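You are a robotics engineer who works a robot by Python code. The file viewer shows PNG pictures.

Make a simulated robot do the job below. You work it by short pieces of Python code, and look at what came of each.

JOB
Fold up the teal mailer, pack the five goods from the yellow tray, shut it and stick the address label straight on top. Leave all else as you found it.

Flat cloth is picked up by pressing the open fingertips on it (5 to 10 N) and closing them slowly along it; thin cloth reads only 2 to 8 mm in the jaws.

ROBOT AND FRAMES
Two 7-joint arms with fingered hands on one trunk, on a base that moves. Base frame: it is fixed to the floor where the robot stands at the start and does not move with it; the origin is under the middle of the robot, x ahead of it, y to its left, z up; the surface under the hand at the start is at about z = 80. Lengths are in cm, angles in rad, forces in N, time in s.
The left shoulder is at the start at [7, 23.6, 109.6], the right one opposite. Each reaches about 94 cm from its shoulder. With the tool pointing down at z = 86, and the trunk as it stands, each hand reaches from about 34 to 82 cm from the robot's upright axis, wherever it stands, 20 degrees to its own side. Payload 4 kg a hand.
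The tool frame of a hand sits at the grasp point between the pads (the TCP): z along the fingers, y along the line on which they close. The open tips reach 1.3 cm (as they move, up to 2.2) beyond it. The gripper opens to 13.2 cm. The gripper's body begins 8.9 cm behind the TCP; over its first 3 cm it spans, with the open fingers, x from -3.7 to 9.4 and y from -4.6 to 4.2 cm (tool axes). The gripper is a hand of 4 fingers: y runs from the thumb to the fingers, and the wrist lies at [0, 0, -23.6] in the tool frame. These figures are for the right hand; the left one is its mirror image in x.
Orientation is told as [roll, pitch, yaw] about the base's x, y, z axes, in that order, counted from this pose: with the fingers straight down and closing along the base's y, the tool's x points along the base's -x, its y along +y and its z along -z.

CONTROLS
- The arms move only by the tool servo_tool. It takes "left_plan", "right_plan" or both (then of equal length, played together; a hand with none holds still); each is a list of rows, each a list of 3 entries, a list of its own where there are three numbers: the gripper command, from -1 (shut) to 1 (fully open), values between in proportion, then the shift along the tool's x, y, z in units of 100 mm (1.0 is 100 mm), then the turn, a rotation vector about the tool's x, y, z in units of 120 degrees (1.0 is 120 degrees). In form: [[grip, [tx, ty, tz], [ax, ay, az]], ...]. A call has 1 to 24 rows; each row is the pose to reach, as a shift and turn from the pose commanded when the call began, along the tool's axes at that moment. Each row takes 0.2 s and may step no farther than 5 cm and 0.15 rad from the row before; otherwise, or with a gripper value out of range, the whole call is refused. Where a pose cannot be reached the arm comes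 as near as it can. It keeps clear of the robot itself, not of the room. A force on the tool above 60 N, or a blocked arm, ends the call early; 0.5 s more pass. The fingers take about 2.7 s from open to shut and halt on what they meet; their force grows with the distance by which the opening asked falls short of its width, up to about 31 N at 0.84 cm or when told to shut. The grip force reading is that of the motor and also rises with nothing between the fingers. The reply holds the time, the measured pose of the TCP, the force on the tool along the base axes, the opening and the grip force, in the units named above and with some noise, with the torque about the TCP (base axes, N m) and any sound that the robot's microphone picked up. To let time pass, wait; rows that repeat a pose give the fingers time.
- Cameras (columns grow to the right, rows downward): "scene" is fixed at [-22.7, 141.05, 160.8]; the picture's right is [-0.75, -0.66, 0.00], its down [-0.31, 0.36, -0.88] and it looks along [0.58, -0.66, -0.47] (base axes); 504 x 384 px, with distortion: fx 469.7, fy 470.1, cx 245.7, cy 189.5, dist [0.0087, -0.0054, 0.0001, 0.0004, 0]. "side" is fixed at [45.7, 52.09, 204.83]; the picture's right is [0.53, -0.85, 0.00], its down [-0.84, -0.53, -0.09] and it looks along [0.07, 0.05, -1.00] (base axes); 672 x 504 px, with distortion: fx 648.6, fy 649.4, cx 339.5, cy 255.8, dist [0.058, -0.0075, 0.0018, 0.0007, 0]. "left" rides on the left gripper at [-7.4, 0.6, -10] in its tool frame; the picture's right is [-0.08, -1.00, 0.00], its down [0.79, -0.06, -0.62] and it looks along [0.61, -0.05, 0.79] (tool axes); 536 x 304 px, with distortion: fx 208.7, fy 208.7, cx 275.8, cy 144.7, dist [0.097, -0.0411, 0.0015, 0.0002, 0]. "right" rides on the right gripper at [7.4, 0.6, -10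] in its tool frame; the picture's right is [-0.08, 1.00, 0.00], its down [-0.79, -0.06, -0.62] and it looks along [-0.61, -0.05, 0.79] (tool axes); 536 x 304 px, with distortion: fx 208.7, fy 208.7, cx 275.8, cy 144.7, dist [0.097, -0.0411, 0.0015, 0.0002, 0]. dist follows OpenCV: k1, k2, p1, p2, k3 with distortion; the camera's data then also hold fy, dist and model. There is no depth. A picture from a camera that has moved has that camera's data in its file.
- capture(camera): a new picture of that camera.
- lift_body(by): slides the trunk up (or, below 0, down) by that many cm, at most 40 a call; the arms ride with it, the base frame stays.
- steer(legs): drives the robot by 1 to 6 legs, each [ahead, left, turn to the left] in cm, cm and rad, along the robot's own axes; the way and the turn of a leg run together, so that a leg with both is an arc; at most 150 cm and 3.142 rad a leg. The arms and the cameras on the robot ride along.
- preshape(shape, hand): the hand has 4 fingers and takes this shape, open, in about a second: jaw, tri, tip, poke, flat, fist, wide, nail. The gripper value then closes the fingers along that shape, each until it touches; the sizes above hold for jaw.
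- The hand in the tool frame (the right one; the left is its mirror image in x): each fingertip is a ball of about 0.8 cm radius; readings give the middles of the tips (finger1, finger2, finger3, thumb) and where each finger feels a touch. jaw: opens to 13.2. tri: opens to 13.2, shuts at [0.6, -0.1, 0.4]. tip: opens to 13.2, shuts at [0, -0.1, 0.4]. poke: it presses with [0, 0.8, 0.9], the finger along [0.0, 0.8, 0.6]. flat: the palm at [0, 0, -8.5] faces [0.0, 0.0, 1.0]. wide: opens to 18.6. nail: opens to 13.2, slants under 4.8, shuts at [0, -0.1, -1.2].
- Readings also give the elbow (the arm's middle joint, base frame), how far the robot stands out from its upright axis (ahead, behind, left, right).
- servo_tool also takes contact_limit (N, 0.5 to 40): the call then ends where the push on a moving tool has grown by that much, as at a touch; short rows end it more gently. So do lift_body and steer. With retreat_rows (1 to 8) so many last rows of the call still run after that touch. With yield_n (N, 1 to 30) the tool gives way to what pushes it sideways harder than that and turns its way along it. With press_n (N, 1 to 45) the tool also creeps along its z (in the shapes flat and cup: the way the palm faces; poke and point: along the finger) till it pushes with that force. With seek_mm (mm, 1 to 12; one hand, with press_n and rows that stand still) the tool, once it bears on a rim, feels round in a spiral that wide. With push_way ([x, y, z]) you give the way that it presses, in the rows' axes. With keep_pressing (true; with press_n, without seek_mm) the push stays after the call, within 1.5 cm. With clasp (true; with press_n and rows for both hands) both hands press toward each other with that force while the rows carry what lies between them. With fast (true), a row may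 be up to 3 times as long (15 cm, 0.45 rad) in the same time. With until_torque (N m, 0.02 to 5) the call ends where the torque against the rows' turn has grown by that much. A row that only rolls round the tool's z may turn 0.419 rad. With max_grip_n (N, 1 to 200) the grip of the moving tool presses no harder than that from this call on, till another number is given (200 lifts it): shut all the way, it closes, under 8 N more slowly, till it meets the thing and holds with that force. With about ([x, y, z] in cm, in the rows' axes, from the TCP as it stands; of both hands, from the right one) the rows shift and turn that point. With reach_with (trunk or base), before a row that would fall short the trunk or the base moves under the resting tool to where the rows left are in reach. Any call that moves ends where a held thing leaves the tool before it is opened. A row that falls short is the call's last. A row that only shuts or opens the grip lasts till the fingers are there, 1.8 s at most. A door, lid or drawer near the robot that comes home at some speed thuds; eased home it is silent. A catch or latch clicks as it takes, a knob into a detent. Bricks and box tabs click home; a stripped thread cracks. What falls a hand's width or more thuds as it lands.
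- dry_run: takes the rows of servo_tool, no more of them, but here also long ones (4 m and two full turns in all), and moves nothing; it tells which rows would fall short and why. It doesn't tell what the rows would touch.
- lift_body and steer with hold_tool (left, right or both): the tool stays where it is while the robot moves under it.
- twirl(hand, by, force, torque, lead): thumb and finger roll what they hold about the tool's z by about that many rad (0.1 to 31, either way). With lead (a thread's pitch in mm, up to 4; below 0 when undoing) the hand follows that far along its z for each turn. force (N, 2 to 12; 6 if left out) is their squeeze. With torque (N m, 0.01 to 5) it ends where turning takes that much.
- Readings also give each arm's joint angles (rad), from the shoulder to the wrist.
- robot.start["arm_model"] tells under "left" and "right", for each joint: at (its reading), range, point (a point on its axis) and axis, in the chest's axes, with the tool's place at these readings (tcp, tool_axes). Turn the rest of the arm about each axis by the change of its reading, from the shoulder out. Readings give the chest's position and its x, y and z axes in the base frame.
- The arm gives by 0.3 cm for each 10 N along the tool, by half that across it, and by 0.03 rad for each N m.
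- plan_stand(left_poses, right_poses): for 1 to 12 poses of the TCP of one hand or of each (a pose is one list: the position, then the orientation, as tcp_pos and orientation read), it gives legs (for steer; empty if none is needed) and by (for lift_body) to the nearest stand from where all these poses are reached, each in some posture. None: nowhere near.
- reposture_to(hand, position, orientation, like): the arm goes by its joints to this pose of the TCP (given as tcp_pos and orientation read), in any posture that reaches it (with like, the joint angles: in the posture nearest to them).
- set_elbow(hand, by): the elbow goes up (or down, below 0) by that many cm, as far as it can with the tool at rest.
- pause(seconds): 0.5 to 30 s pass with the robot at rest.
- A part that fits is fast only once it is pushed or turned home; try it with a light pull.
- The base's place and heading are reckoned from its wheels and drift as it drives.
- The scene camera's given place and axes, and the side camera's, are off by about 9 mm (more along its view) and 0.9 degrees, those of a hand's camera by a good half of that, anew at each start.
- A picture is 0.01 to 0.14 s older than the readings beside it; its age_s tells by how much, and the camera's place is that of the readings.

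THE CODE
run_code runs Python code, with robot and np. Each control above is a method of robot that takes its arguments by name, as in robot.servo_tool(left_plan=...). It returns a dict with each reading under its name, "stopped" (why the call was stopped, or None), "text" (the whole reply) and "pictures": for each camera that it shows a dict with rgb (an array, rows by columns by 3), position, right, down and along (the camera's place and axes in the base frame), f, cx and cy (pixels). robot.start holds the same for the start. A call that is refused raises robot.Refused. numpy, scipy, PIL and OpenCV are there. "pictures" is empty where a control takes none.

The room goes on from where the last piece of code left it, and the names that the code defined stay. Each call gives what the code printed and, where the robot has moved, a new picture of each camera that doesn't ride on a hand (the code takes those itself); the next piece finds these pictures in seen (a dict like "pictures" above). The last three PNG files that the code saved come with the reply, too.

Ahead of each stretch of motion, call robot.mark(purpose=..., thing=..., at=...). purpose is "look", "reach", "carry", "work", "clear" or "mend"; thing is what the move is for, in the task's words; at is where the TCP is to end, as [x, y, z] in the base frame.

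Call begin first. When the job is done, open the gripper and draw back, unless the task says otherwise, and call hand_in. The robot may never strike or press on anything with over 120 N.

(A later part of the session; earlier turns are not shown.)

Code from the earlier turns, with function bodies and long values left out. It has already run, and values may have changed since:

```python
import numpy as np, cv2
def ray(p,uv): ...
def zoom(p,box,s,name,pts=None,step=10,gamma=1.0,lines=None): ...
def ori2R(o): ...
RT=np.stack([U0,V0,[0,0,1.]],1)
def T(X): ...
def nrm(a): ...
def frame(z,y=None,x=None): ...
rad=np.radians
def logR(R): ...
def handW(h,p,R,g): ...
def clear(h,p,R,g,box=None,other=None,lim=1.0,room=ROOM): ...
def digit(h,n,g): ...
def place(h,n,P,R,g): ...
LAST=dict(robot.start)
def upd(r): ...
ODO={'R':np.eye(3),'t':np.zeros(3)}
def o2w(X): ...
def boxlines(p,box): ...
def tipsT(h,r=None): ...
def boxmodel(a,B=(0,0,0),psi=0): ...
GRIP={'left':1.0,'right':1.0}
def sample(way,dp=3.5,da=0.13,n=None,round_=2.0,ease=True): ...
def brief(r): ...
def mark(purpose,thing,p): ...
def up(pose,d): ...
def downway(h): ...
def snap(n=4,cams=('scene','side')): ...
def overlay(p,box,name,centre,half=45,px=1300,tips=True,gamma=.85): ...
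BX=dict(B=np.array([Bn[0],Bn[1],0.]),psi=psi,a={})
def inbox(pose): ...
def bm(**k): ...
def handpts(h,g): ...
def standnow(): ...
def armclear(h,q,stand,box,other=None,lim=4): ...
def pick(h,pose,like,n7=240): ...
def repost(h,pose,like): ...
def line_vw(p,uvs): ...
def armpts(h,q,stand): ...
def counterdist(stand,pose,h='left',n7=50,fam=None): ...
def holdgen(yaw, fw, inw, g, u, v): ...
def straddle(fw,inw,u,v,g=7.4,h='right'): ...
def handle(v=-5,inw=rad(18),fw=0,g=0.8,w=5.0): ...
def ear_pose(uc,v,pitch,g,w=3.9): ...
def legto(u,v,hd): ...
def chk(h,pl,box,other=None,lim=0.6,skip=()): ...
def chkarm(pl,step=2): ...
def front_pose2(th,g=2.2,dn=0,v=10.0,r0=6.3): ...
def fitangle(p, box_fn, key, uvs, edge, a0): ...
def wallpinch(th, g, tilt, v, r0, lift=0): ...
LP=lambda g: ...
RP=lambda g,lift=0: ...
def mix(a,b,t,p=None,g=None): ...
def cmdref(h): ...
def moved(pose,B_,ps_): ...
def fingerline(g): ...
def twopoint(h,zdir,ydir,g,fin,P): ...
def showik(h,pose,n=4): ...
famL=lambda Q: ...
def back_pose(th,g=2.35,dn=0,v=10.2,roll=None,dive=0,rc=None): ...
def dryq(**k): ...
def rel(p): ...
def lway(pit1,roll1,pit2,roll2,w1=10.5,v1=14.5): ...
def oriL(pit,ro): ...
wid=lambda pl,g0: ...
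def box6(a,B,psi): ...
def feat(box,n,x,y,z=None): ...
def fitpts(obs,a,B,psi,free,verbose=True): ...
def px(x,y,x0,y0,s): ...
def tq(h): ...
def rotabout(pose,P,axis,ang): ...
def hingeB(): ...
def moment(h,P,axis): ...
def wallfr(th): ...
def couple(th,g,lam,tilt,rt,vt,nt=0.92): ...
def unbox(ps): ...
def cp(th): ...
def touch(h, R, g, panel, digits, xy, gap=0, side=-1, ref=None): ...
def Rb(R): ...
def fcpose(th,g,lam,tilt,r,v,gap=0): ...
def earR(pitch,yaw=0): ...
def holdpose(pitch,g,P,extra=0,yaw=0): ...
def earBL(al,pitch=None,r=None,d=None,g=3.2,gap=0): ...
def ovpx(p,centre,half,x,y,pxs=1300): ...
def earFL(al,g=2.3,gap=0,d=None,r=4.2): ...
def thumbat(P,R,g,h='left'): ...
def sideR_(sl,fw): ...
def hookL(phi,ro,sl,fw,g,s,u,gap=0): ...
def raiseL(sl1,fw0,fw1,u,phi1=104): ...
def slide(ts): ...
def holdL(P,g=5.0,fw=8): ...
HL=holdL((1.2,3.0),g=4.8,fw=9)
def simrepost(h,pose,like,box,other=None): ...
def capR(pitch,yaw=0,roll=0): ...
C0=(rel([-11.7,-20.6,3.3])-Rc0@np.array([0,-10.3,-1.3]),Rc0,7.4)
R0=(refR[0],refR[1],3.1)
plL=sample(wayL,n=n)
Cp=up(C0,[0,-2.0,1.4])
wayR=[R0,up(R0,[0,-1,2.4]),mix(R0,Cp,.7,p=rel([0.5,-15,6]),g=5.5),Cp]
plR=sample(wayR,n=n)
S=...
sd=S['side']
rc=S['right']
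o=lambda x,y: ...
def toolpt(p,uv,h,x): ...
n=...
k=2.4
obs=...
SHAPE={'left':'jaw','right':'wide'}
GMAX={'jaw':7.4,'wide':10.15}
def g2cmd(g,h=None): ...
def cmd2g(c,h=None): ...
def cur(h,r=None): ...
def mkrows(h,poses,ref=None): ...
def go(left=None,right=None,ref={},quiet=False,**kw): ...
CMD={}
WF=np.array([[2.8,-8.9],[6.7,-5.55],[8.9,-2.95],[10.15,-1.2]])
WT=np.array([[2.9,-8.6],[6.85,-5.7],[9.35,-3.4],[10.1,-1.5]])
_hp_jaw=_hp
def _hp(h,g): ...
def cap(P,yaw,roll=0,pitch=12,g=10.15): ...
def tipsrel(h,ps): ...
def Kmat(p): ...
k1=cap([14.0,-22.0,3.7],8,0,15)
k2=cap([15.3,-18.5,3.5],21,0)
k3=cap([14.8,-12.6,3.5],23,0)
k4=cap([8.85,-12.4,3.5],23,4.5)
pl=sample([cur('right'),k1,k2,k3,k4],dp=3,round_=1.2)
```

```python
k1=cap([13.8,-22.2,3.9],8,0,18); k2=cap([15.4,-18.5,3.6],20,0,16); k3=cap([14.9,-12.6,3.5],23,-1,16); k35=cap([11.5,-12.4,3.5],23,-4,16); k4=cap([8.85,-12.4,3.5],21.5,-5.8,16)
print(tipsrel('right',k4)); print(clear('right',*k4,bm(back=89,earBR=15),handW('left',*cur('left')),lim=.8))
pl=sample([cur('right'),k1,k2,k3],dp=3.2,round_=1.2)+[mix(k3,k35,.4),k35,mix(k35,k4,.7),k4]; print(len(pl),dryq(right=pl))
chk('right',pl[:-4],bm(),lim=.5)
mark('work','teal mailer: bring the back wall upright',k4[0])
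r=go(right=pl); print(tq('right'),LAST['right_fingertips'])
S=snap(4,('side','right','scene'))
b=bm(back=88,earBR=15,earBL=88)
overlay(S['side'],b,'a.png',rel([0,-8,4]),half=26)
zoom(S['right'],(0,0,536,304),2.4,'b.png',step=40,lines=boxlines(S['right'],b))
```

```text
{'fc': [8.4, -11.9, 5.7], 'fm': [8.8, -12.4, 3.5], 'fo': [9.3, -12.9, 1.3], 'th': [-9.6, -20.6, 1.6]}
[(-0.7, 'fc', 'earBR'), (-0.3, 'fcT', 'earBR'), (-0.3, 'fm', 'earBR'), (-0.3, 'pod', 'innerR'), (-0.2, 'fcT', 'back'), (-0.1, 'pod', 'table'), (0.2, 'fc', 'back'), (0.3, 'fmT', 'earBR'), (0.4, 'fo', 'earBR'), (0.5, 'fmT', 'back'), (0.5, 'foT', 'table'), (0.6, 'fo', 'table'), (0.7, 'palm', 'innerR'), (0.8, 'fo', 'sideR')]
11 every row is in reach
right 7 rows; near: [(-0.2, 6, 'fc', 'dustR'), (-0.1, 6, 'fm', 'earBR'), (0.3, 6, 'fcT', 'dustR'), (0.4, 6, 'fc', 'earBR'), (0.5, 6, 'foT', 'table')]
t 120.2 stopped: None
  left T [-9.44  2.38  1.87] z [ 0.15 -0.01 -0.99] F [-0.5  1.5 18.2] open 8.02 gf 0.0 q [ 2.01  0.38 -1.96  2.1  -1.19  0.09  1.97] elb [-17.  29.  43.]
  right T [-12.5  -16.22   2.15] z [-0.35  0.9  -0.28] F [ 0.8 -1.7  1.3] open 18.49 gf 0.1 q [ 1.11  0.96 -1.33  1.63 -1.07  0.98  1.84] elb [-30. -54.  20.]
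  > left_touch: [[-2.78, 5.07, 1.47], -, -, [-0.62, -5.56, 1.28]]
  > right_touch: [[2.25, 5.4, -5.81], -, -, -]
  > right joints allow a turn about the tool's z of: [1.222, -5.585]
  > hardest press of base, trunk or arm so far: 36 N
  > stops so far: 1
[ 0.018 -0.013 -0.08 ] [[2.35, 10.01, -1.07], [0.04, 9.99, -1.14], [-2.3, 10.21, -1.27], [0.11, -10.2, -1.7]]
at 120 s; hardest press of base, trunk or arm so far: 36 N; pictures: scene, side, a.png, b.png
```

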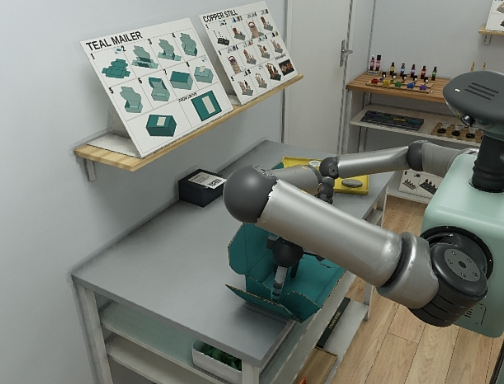

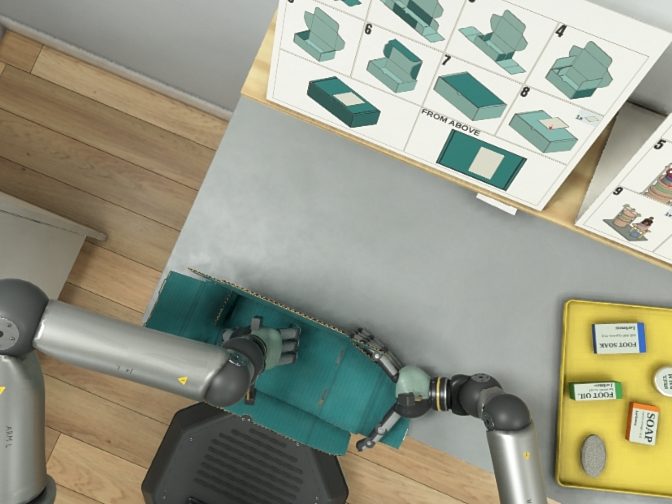

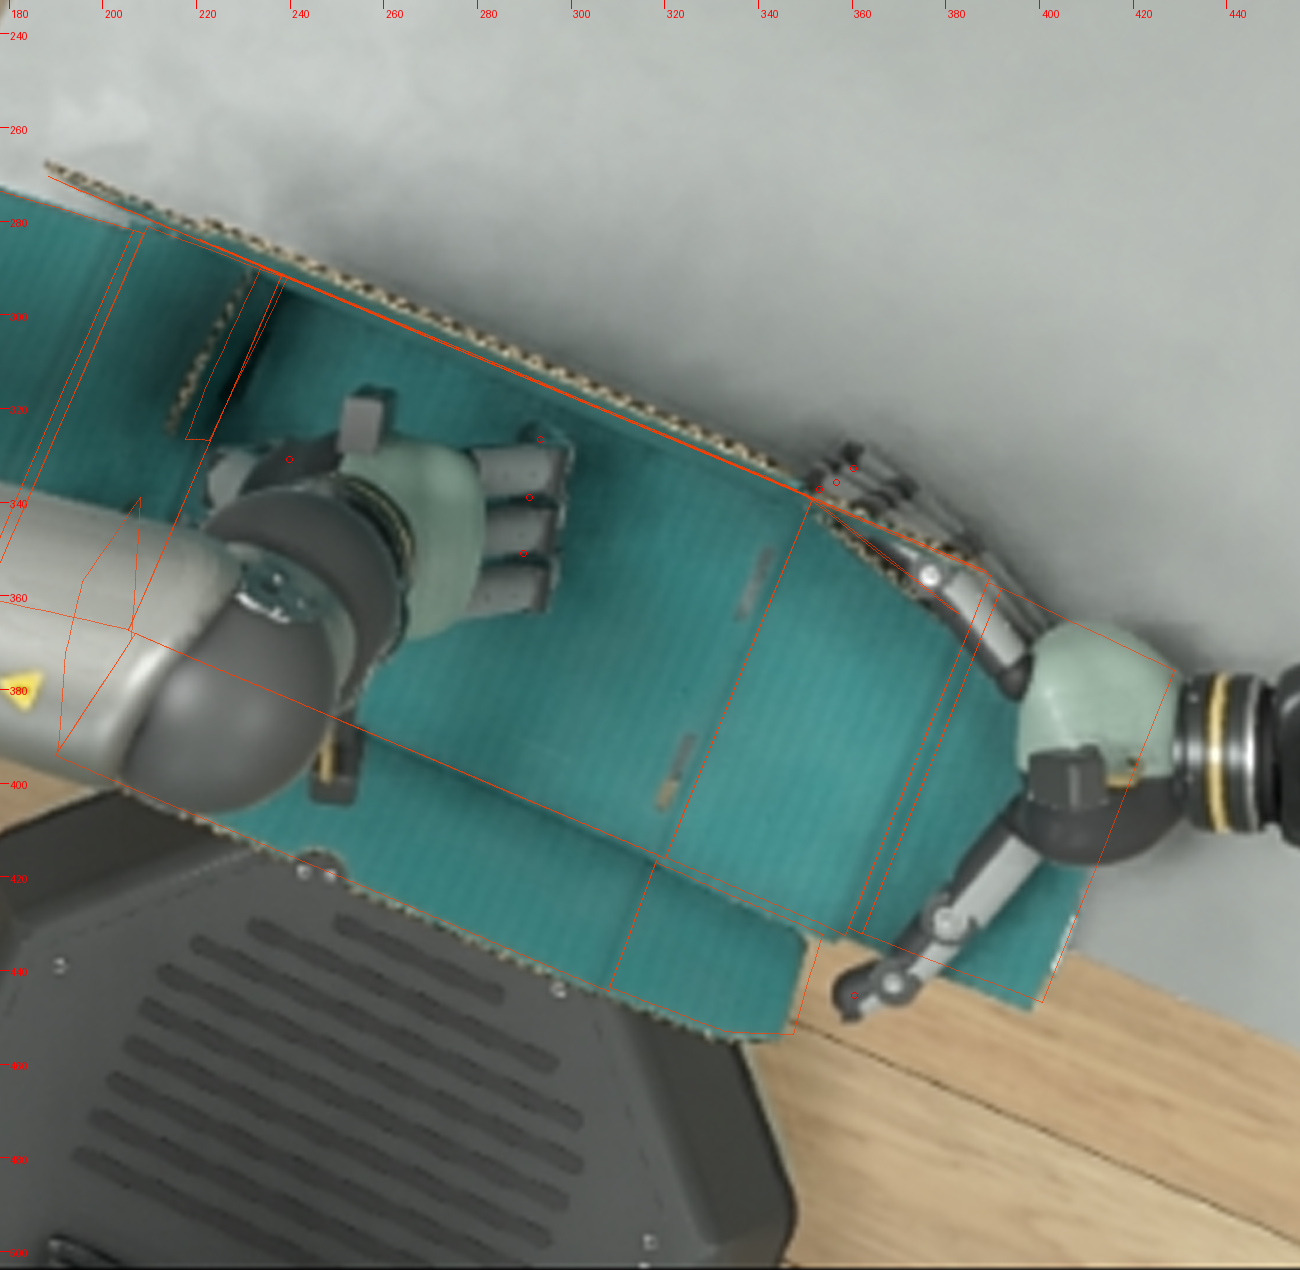

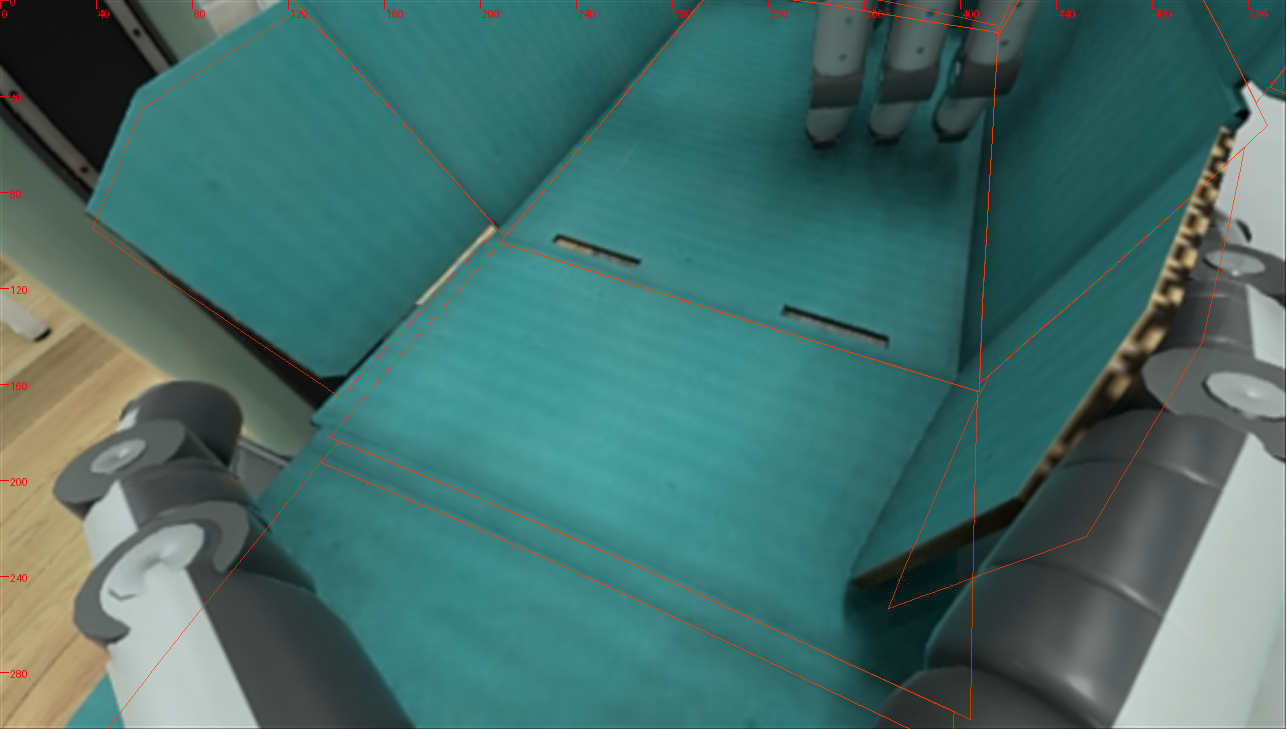

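```python
sd=S['side']; rc=S['right']; k=2.4
obs=[(rc,('floor',-4.06,-11.2),(598/k,250/k)),(rc,('floor',4.06,-11.2),(836/k,326/k)),(rc,('sideR',-7.7,-19.62),(311/k,423/k)),
(rc,('earFR',-13.68,-18.7),(87/k,210/k)),(rc,('earFR',-14.9,-16.2),(136/k,91/k)),(rc,('earFR',-8.15,-18.7),(318/k,378/k)),(rc,('earBR',8.15,-18.7),(851/k,581/k)),(rc,('earBR',13.68,-18.7),(1017/k,497/k))]
a_,B_,ps_=fitpts(obs,dict(BX['a'],back=86,earBR=17),BX['B'],BX['psi'],['u','v','psi','front','back','earBR'])
overlay(S['scene'],boxmodel(dict(a_,earBL=83),B_,ps_),'a.png',rel([0,10,6]),half=20)
overlay(S['side'],boxmodel(dict(a_,earBL=83),B_,ps_),'b.png',rel([0,12,4]),half=18)
```

```text
{'u': -12.15, 'v': -0.89, 'psi': -0.73, 'front': 56.57, 'back': 87.36, 'earBR': 16.04}
[[-1.8, 0.5], [-2.0, -0.3], [1.6, -1.3], [-0.7, 0.0], [0.6, 0.2], [5.4, 2.2], [-0.5, 0.5], [0.1, -0.0]]
at 120 s; hardest press of base, trunk or arm so far: 36 N; pictures: a.png, b.png
```

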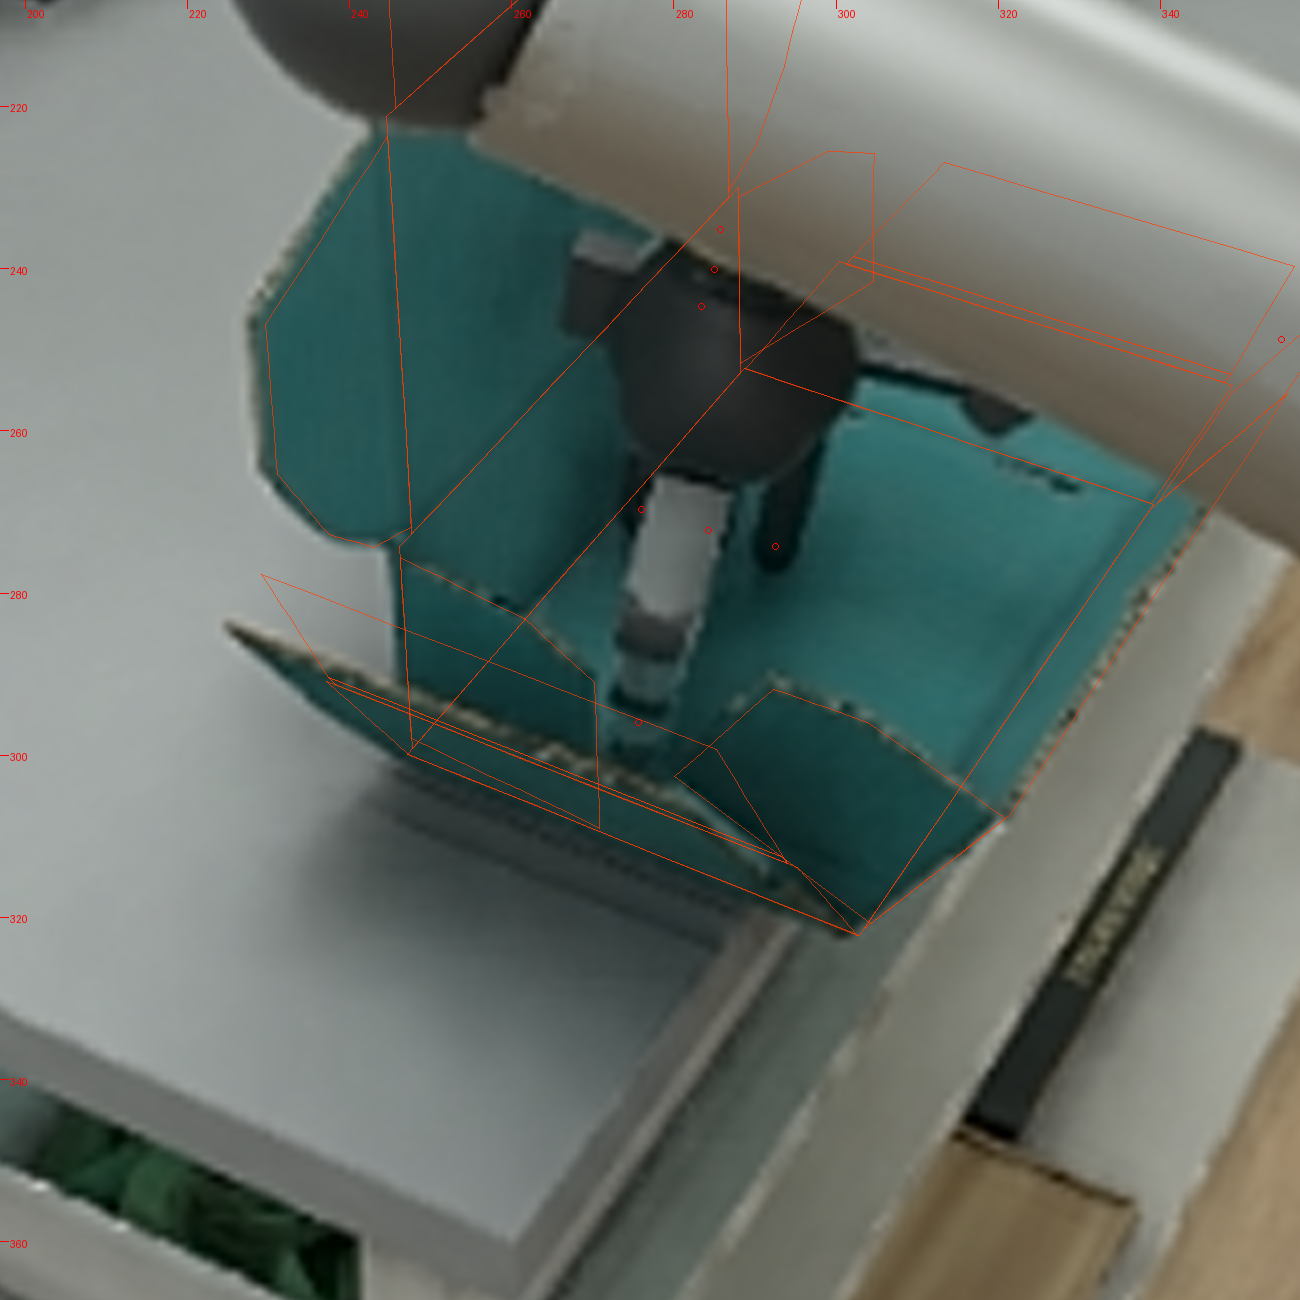

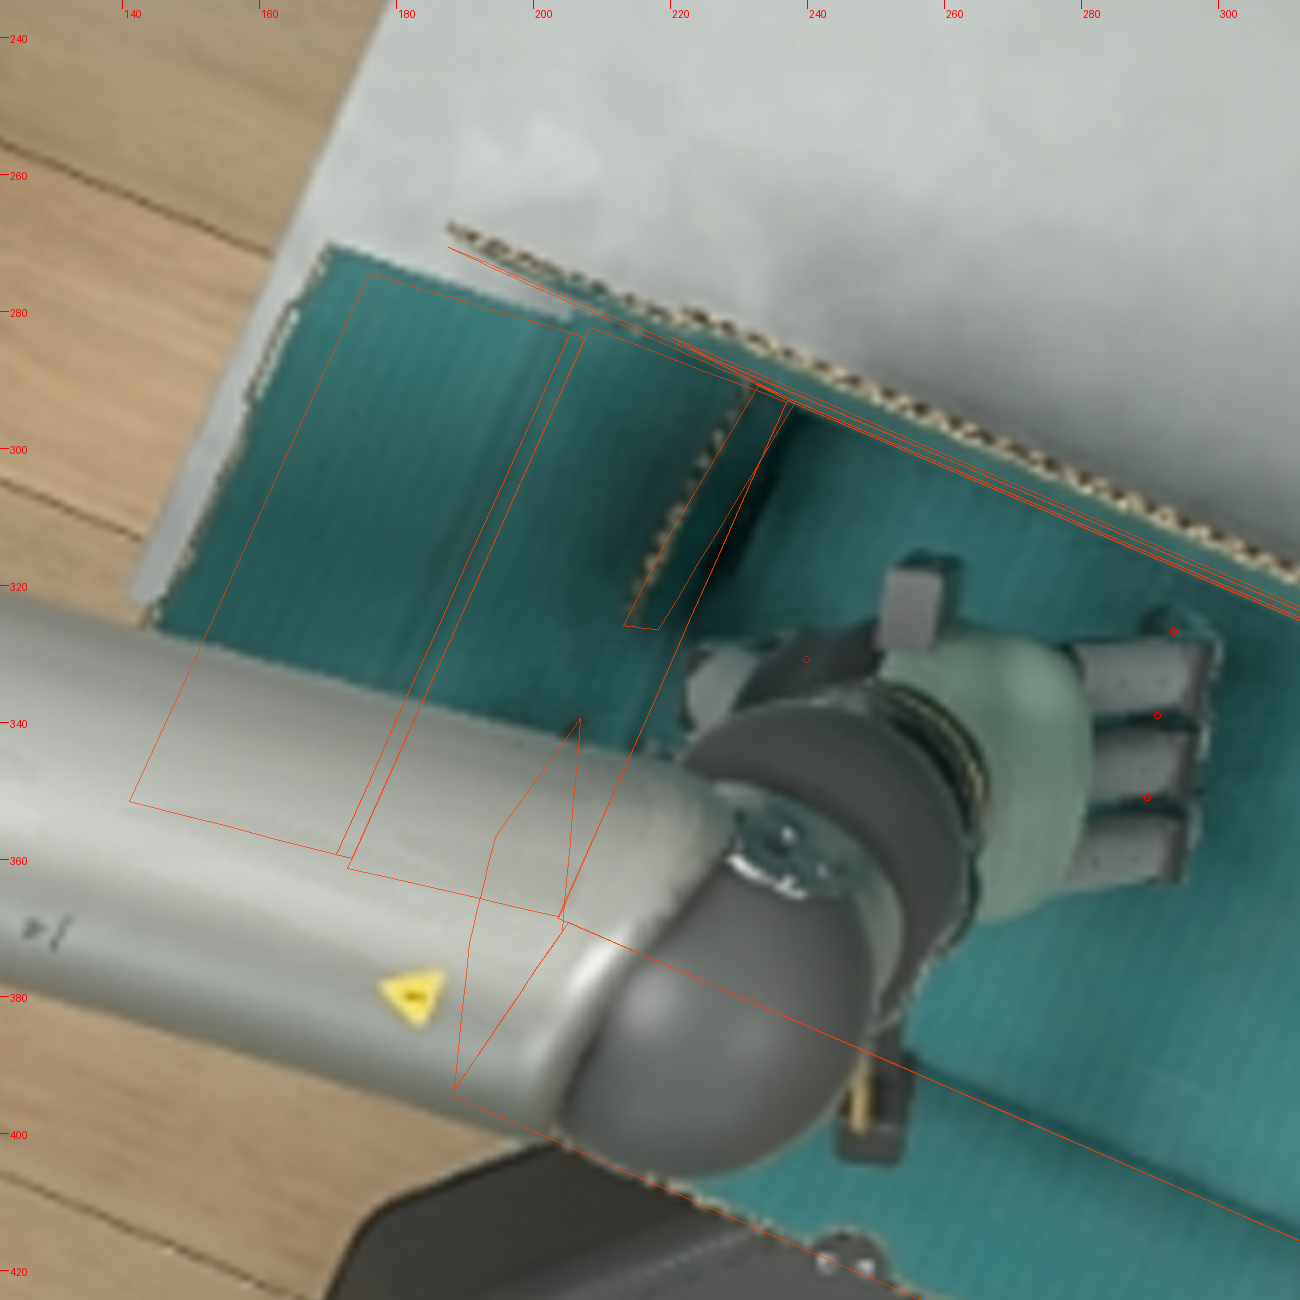

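```python
BX['B']=np.array([-12.12,-0.88,0]); BX['psi']=rad(-.8); BX['a'].update(front=56.5,back=87,earBR=16,earBL=83,sideL=48)
def cap2(Pf,Pt,pitch):
    Pf=np.array(Pf,float); Pt=np.array(Pt,float); D=np.linalg.norm(Pf-Pt)
    gs=np.linspace(3,10.15,60); g=float(np.interp(D,[np.linalg.norm(digit('right','fm',x)-digit('right','th',x)) for x in gs],gs))
    a=digit('right','th',g); b=digit('right','fm',g); e=nrm(b-a); z=nrm(np.array([0,0,1.])-e*e[2]); Mt=np.stack([np.cross(e,z),e,z],1)
    y=nrm(Pf-Pt); hz=nrm(np.cross([0,0,1.],y)); zd=hz*np.cos(rad(pitch))-np.array([0,0,np.sin(rad(pitch))])
    R=Rb(frame(zd-y*(y@zd),y=y)@Mt.T); return (rel((Pf+Pt)/2)-R@(a+b)/2,R,g)
print(tipsrel('right',cur('right')))
ks=[cap2([9.05,-12.3,3.5],[-9.85,-19.5,1.4],16.5),cap2([9.05,-12.0,3.6],[-10.3,-17.6,1.8],16),cap2([9.0,-11.6,3.8],[-10.3,-15.2,2.5],14.5),cap2([8.95,-11.0,4.1],[-10.0,-12.6,3.3],13),cap2([8.9,-10.5,4.3],[-9.5,-10.7,4.0],11.5),cap2([8.85,-10.4,4.4],[-8.9,-10.35,4.4],11)]
for k_ in ks: print(round(k_[2],2),tipsrel('right',k_),[z for z in clear('right',*k_,bm(),handW('left',*cur('left')),lim=.4) if 'ear' not in z[2]])
print(dryq(right=ks))
mark('work','teal mailer: bring the front wall upright and hold both walls',ks[-1][0])
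r=go(right=ks); print(tq('right'),LAST['right_fingertips'])
S=snap(4,('side','right','scene'))
b=bm(back=88,front=87,earBR=33,earFR=33,earFL=85)
overlay(S['side'],b,'a.png',rel([0,-10,4]),half=18)
zoom(S['right'],(0,0,536,304),2.4,'b.png',step=40,lines=boxlines(S['right'],b))
overlay(S['scene'],b,'c.png',rel([0,6,6]),half=20)
```

```text
{'fc': [9.1, -11.9, 5.7], 'fm': [9.5, -12.4, 3.5], 'fo': [10.0, -12.9, 1.3], 'th': [-8.8, -20.7, 1.6]}
10.15 {'fc': [8.6, -11.8, 5.7], 'fm': [9.0, -12.3, 3.5], 'fo': [9.5, -12.8, 1.3], 'th': [-9.8, -19.5, 1.4]} [(-0.4, 'pod', 'innerR'), (-0.3, 'fcT', 'back'), (-0.1, 'pod', 'table'), (0.1, 'fc', 'back')]
10.14 {'fc': [8.7, -11.4, 5.8], 'fm': [9.0, -12.0, 3.6], 'fo': [9.4, -12.6, 1.4], 'th': [-10.3, -17.6, 1.8]} [(-0.3, 'fcT', 'back'), (-0.2, 'fc', 'back'), (-0.2, 'pod', 'innerR'), (0.0, 'pod', 'table'), (0.3, 'fmT', 'back')]
9.85 {'fc': [8.7, -11.1, 6.0], 'fm': [9.0, -11.6, 3.8], 'fo': [9.3, -12.1, 1.6], 'th': [-10.3, -15.2, 2.5]} [(-0.5, 'fc', 'back'), (-0.2, 'fcT', 'back'), (0.1, 'fm', 'back'), (0.1, 'pod', 'innerR'), (0.2, 'fmT', 'back'), (0.3, 'pod', 'table')]
9.51 {'fc': [8.8, -10.5, 6.3], 'fm': [8.9, -11.0, 4.1], 'fo': [9.1, -11.5, 1.9], 'th': [-10.0, -12.6, 3.3]} [(-0.7, 'fc', 'back'), (-0.3, 'fm', 'back'), (-0.2, 'fcT', 'back'), (0.1, 'fmT', 'back'), (0.2, 'fo', 'back'), (0.2, 'thT', 'front'), (0.3, 'foT', 'back')]
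9.18 {'fc': [8.9, -10.0, 6.6], 'fm': [8.9, -10.5, 4.3], 'fo': [8.9, -11.0, 2.0], 'th': [-9.5, -10.7, 4.0]} [(-0.9, 'fc', 'back'), (-0.6, 'fm', 'back'), (-0.2, 'fo', 'back'), (-0.2, 'thT', 'front'), (-0.1, 'fcT', 'back'), (0.0, 'fmT', 'back'), (-0.0, 'th', 'front'), (0.2, 'fc', 'lid'), (0.2, 'foT', 'back')]
8.84 {'fc': [8.9, -10.0, 6.7], 'fm': [8.8, -10.4, 4.4], 'fo': [8.8, -10.8, 2.1], 'th': [-8.9, -10.4, 4.4]} [(-0.9, 'fc', 'back'), (-0.7, 'fm', 'back'), (-0.3, 'fo', 'back'), (-0.2, 'fcT', 'back'), (-0.0, 'fmT', 'back'), (0.1, 'fc', 'lid'), (0.1, 'foT', 'back'), (0.3, 'fc', 'dustR')]
every row is in reach
t 122.0 stopped: None
  left T [-9.44  2.4   1.9 ] z [ 0.15 -0.01 -0.99] F [-1.2  2.9 18.4] open 8.02 gf 0.0 q [ 2.01  0.38 -1.96  2.1  -1.19  0.09  1.96] elb [-16.  29.  43.]
  right T [-12.5  -10.92   4.34] z [ 0.03  0.98 -0.19] F [-0.4 -3.5 -1.4] open 18.03 gf 4.5 q [ 0.67  1.11 -1.01  2.02 -0.51  0.6   2.42] elb [-39. -57.  17.]
  > left_touch: [[-2.81, 4.95, 1.34], -, -, [-0.58, -5.63, 1.35]]
  > right_touch: [-, [0.27, 3.65, -7.07], -, [0.26, -8.9, -1.63]]
  > right joints allow a turn about the tool's z of: [0.698, -5.585]
  > hardest press of base, trunk or arm so far: 36 N
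  > stops so far: 1
[ 0.083 -0.045  0.1  ] [[2.36, 9.72, -0.96], [-0.05, 9.62, -0.75], [-2.26, 9.76, -0.9], [-0.01, -9.97, -1.3]]
at 122 s; hardest press of base, trunk or arm so far: 36 N; pictures: scene, side, a.png, b.png, c.png
```

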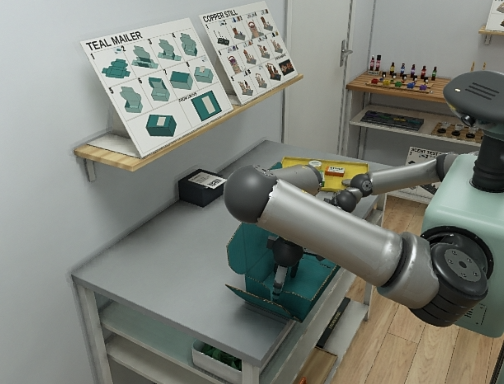

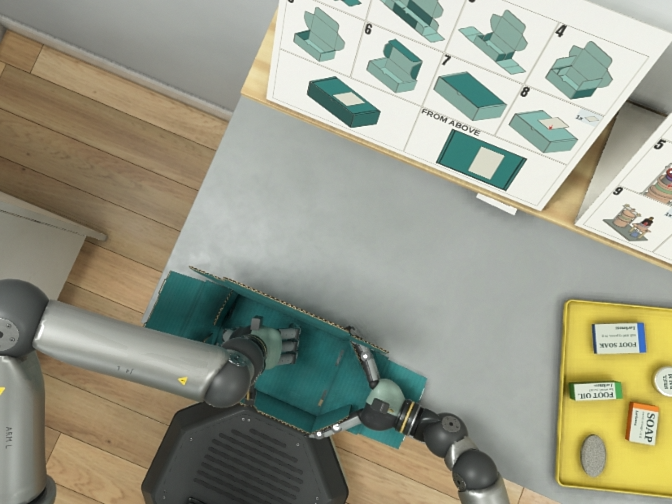

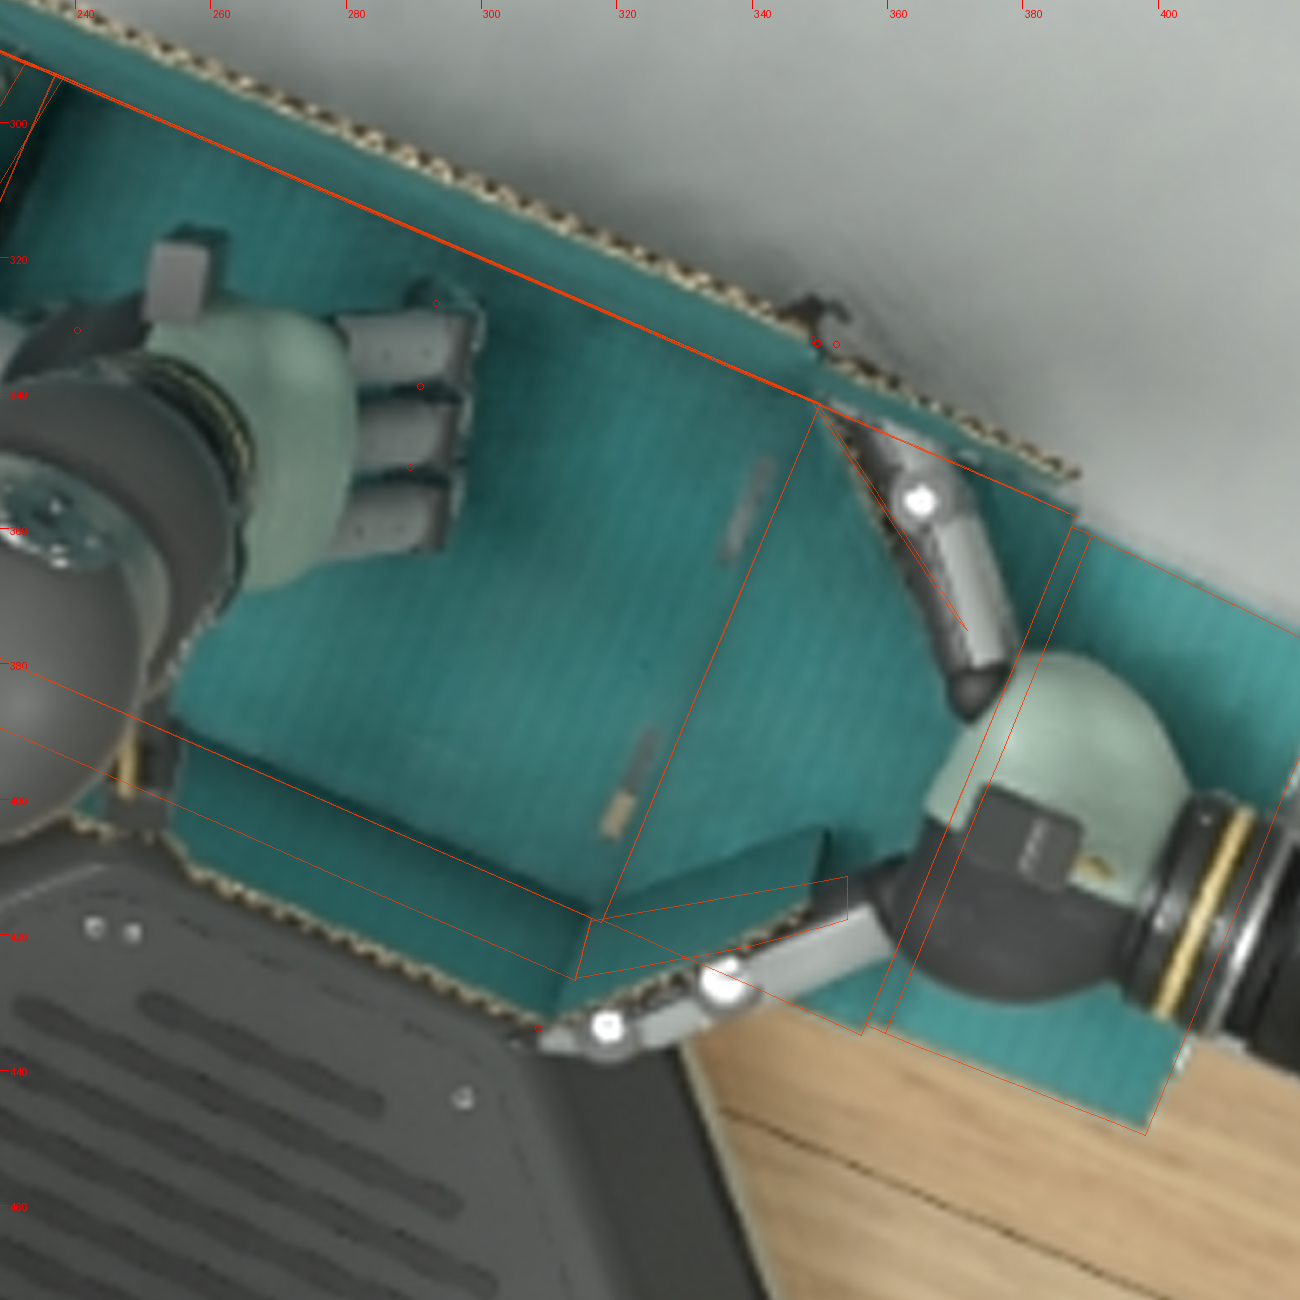

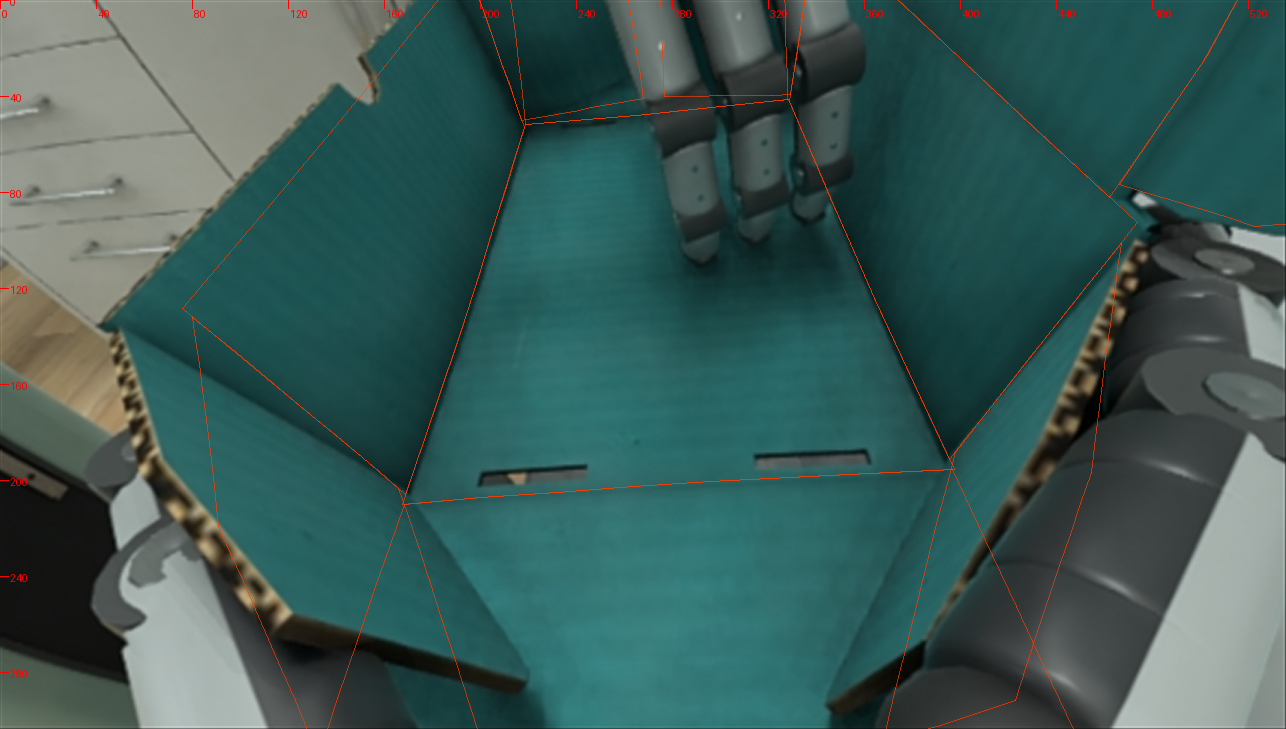

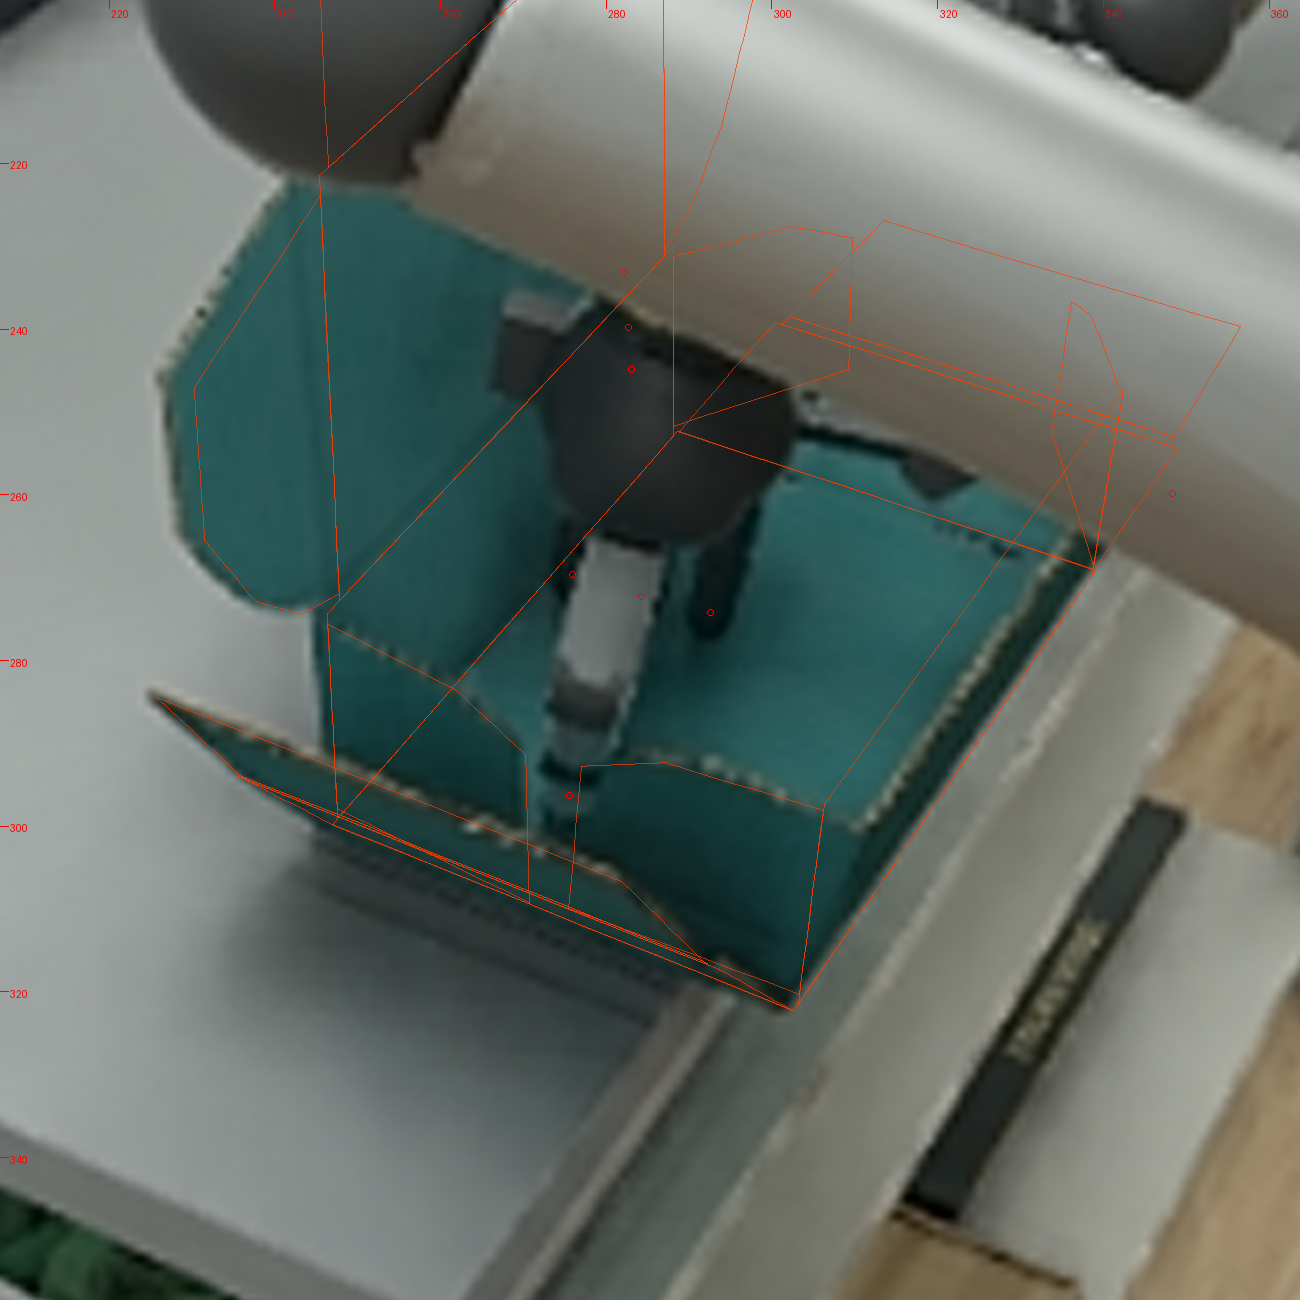

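```python
c=cur('right'); k_=(c[0],c[1],8.2)
mark('work','teal mailer: squeeze the front and back walls upright',c[0])
r=go(right=[k_],max_grip_n=10); print(tq('right'),LAST['right_fingertips'])
S=snap(4,('side','right','scene'))
b=bm(back=88,front=87,earBR=40,earFR=40,earFL=85)
overlay(S['side'],b,'a.png',rel([0,-10,4]),half=18)
zoom(S['right'],(0,0,536,304),2.4,'b.png',step=40,lines=boxlines(S['right'],b))
```

```text
t 123.0 stopped: None
  left T [-9.44  2.4   1.88] z [ 0.15 -0.01 -0.99] F [-1.2  3.1 19.5] open 7.99 gf 0.0 q [ 2.01  0.38 -1.96  2.1  -1.19  0.09  1.96] elb [-16.  29.  43.]
  right T [-12.46 -10.91   4.37] z [ 0.03  0.98 -0.19] F [ 0.2 -3.1 -0.5] open 17.87 gf 4.5 q [ 0.67  1.11 -1.01  2.02 -0.51  0.6   2.43] elb [-39. -57.  17.]
  > left_mean force: [-1.59, 2.54, 18.93]
  > left_touch: [[-2.74, 4.98, 1.38], -, -, [-0.54, -5.49, 1.37]]
  > right_mean force: [0.52, -3.23, -0.98]
  > right_touch: [[2.46, 8.42, -1.9], [0.13, 3.59, -7.17], -, [0.18, -8.87, -1.65]]
  > right joints allow a turn about the tool's z of: [0.698, -5.585]
  > hardest press of base, trunk or arm so far: 36 N
  > stops so far: 1
[ 0.105 -0.039  0.03 ] [[2.35, 9.69, -0.9], [-0.02, 9.4, -0.72], [-2.32, 9.63, -0.81], [0.01, -9.86, -1.35]]
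at 123 s; hardest press of base, trunk or arm so far: 36 N; pictures: scene, side, a.png, b.png
```

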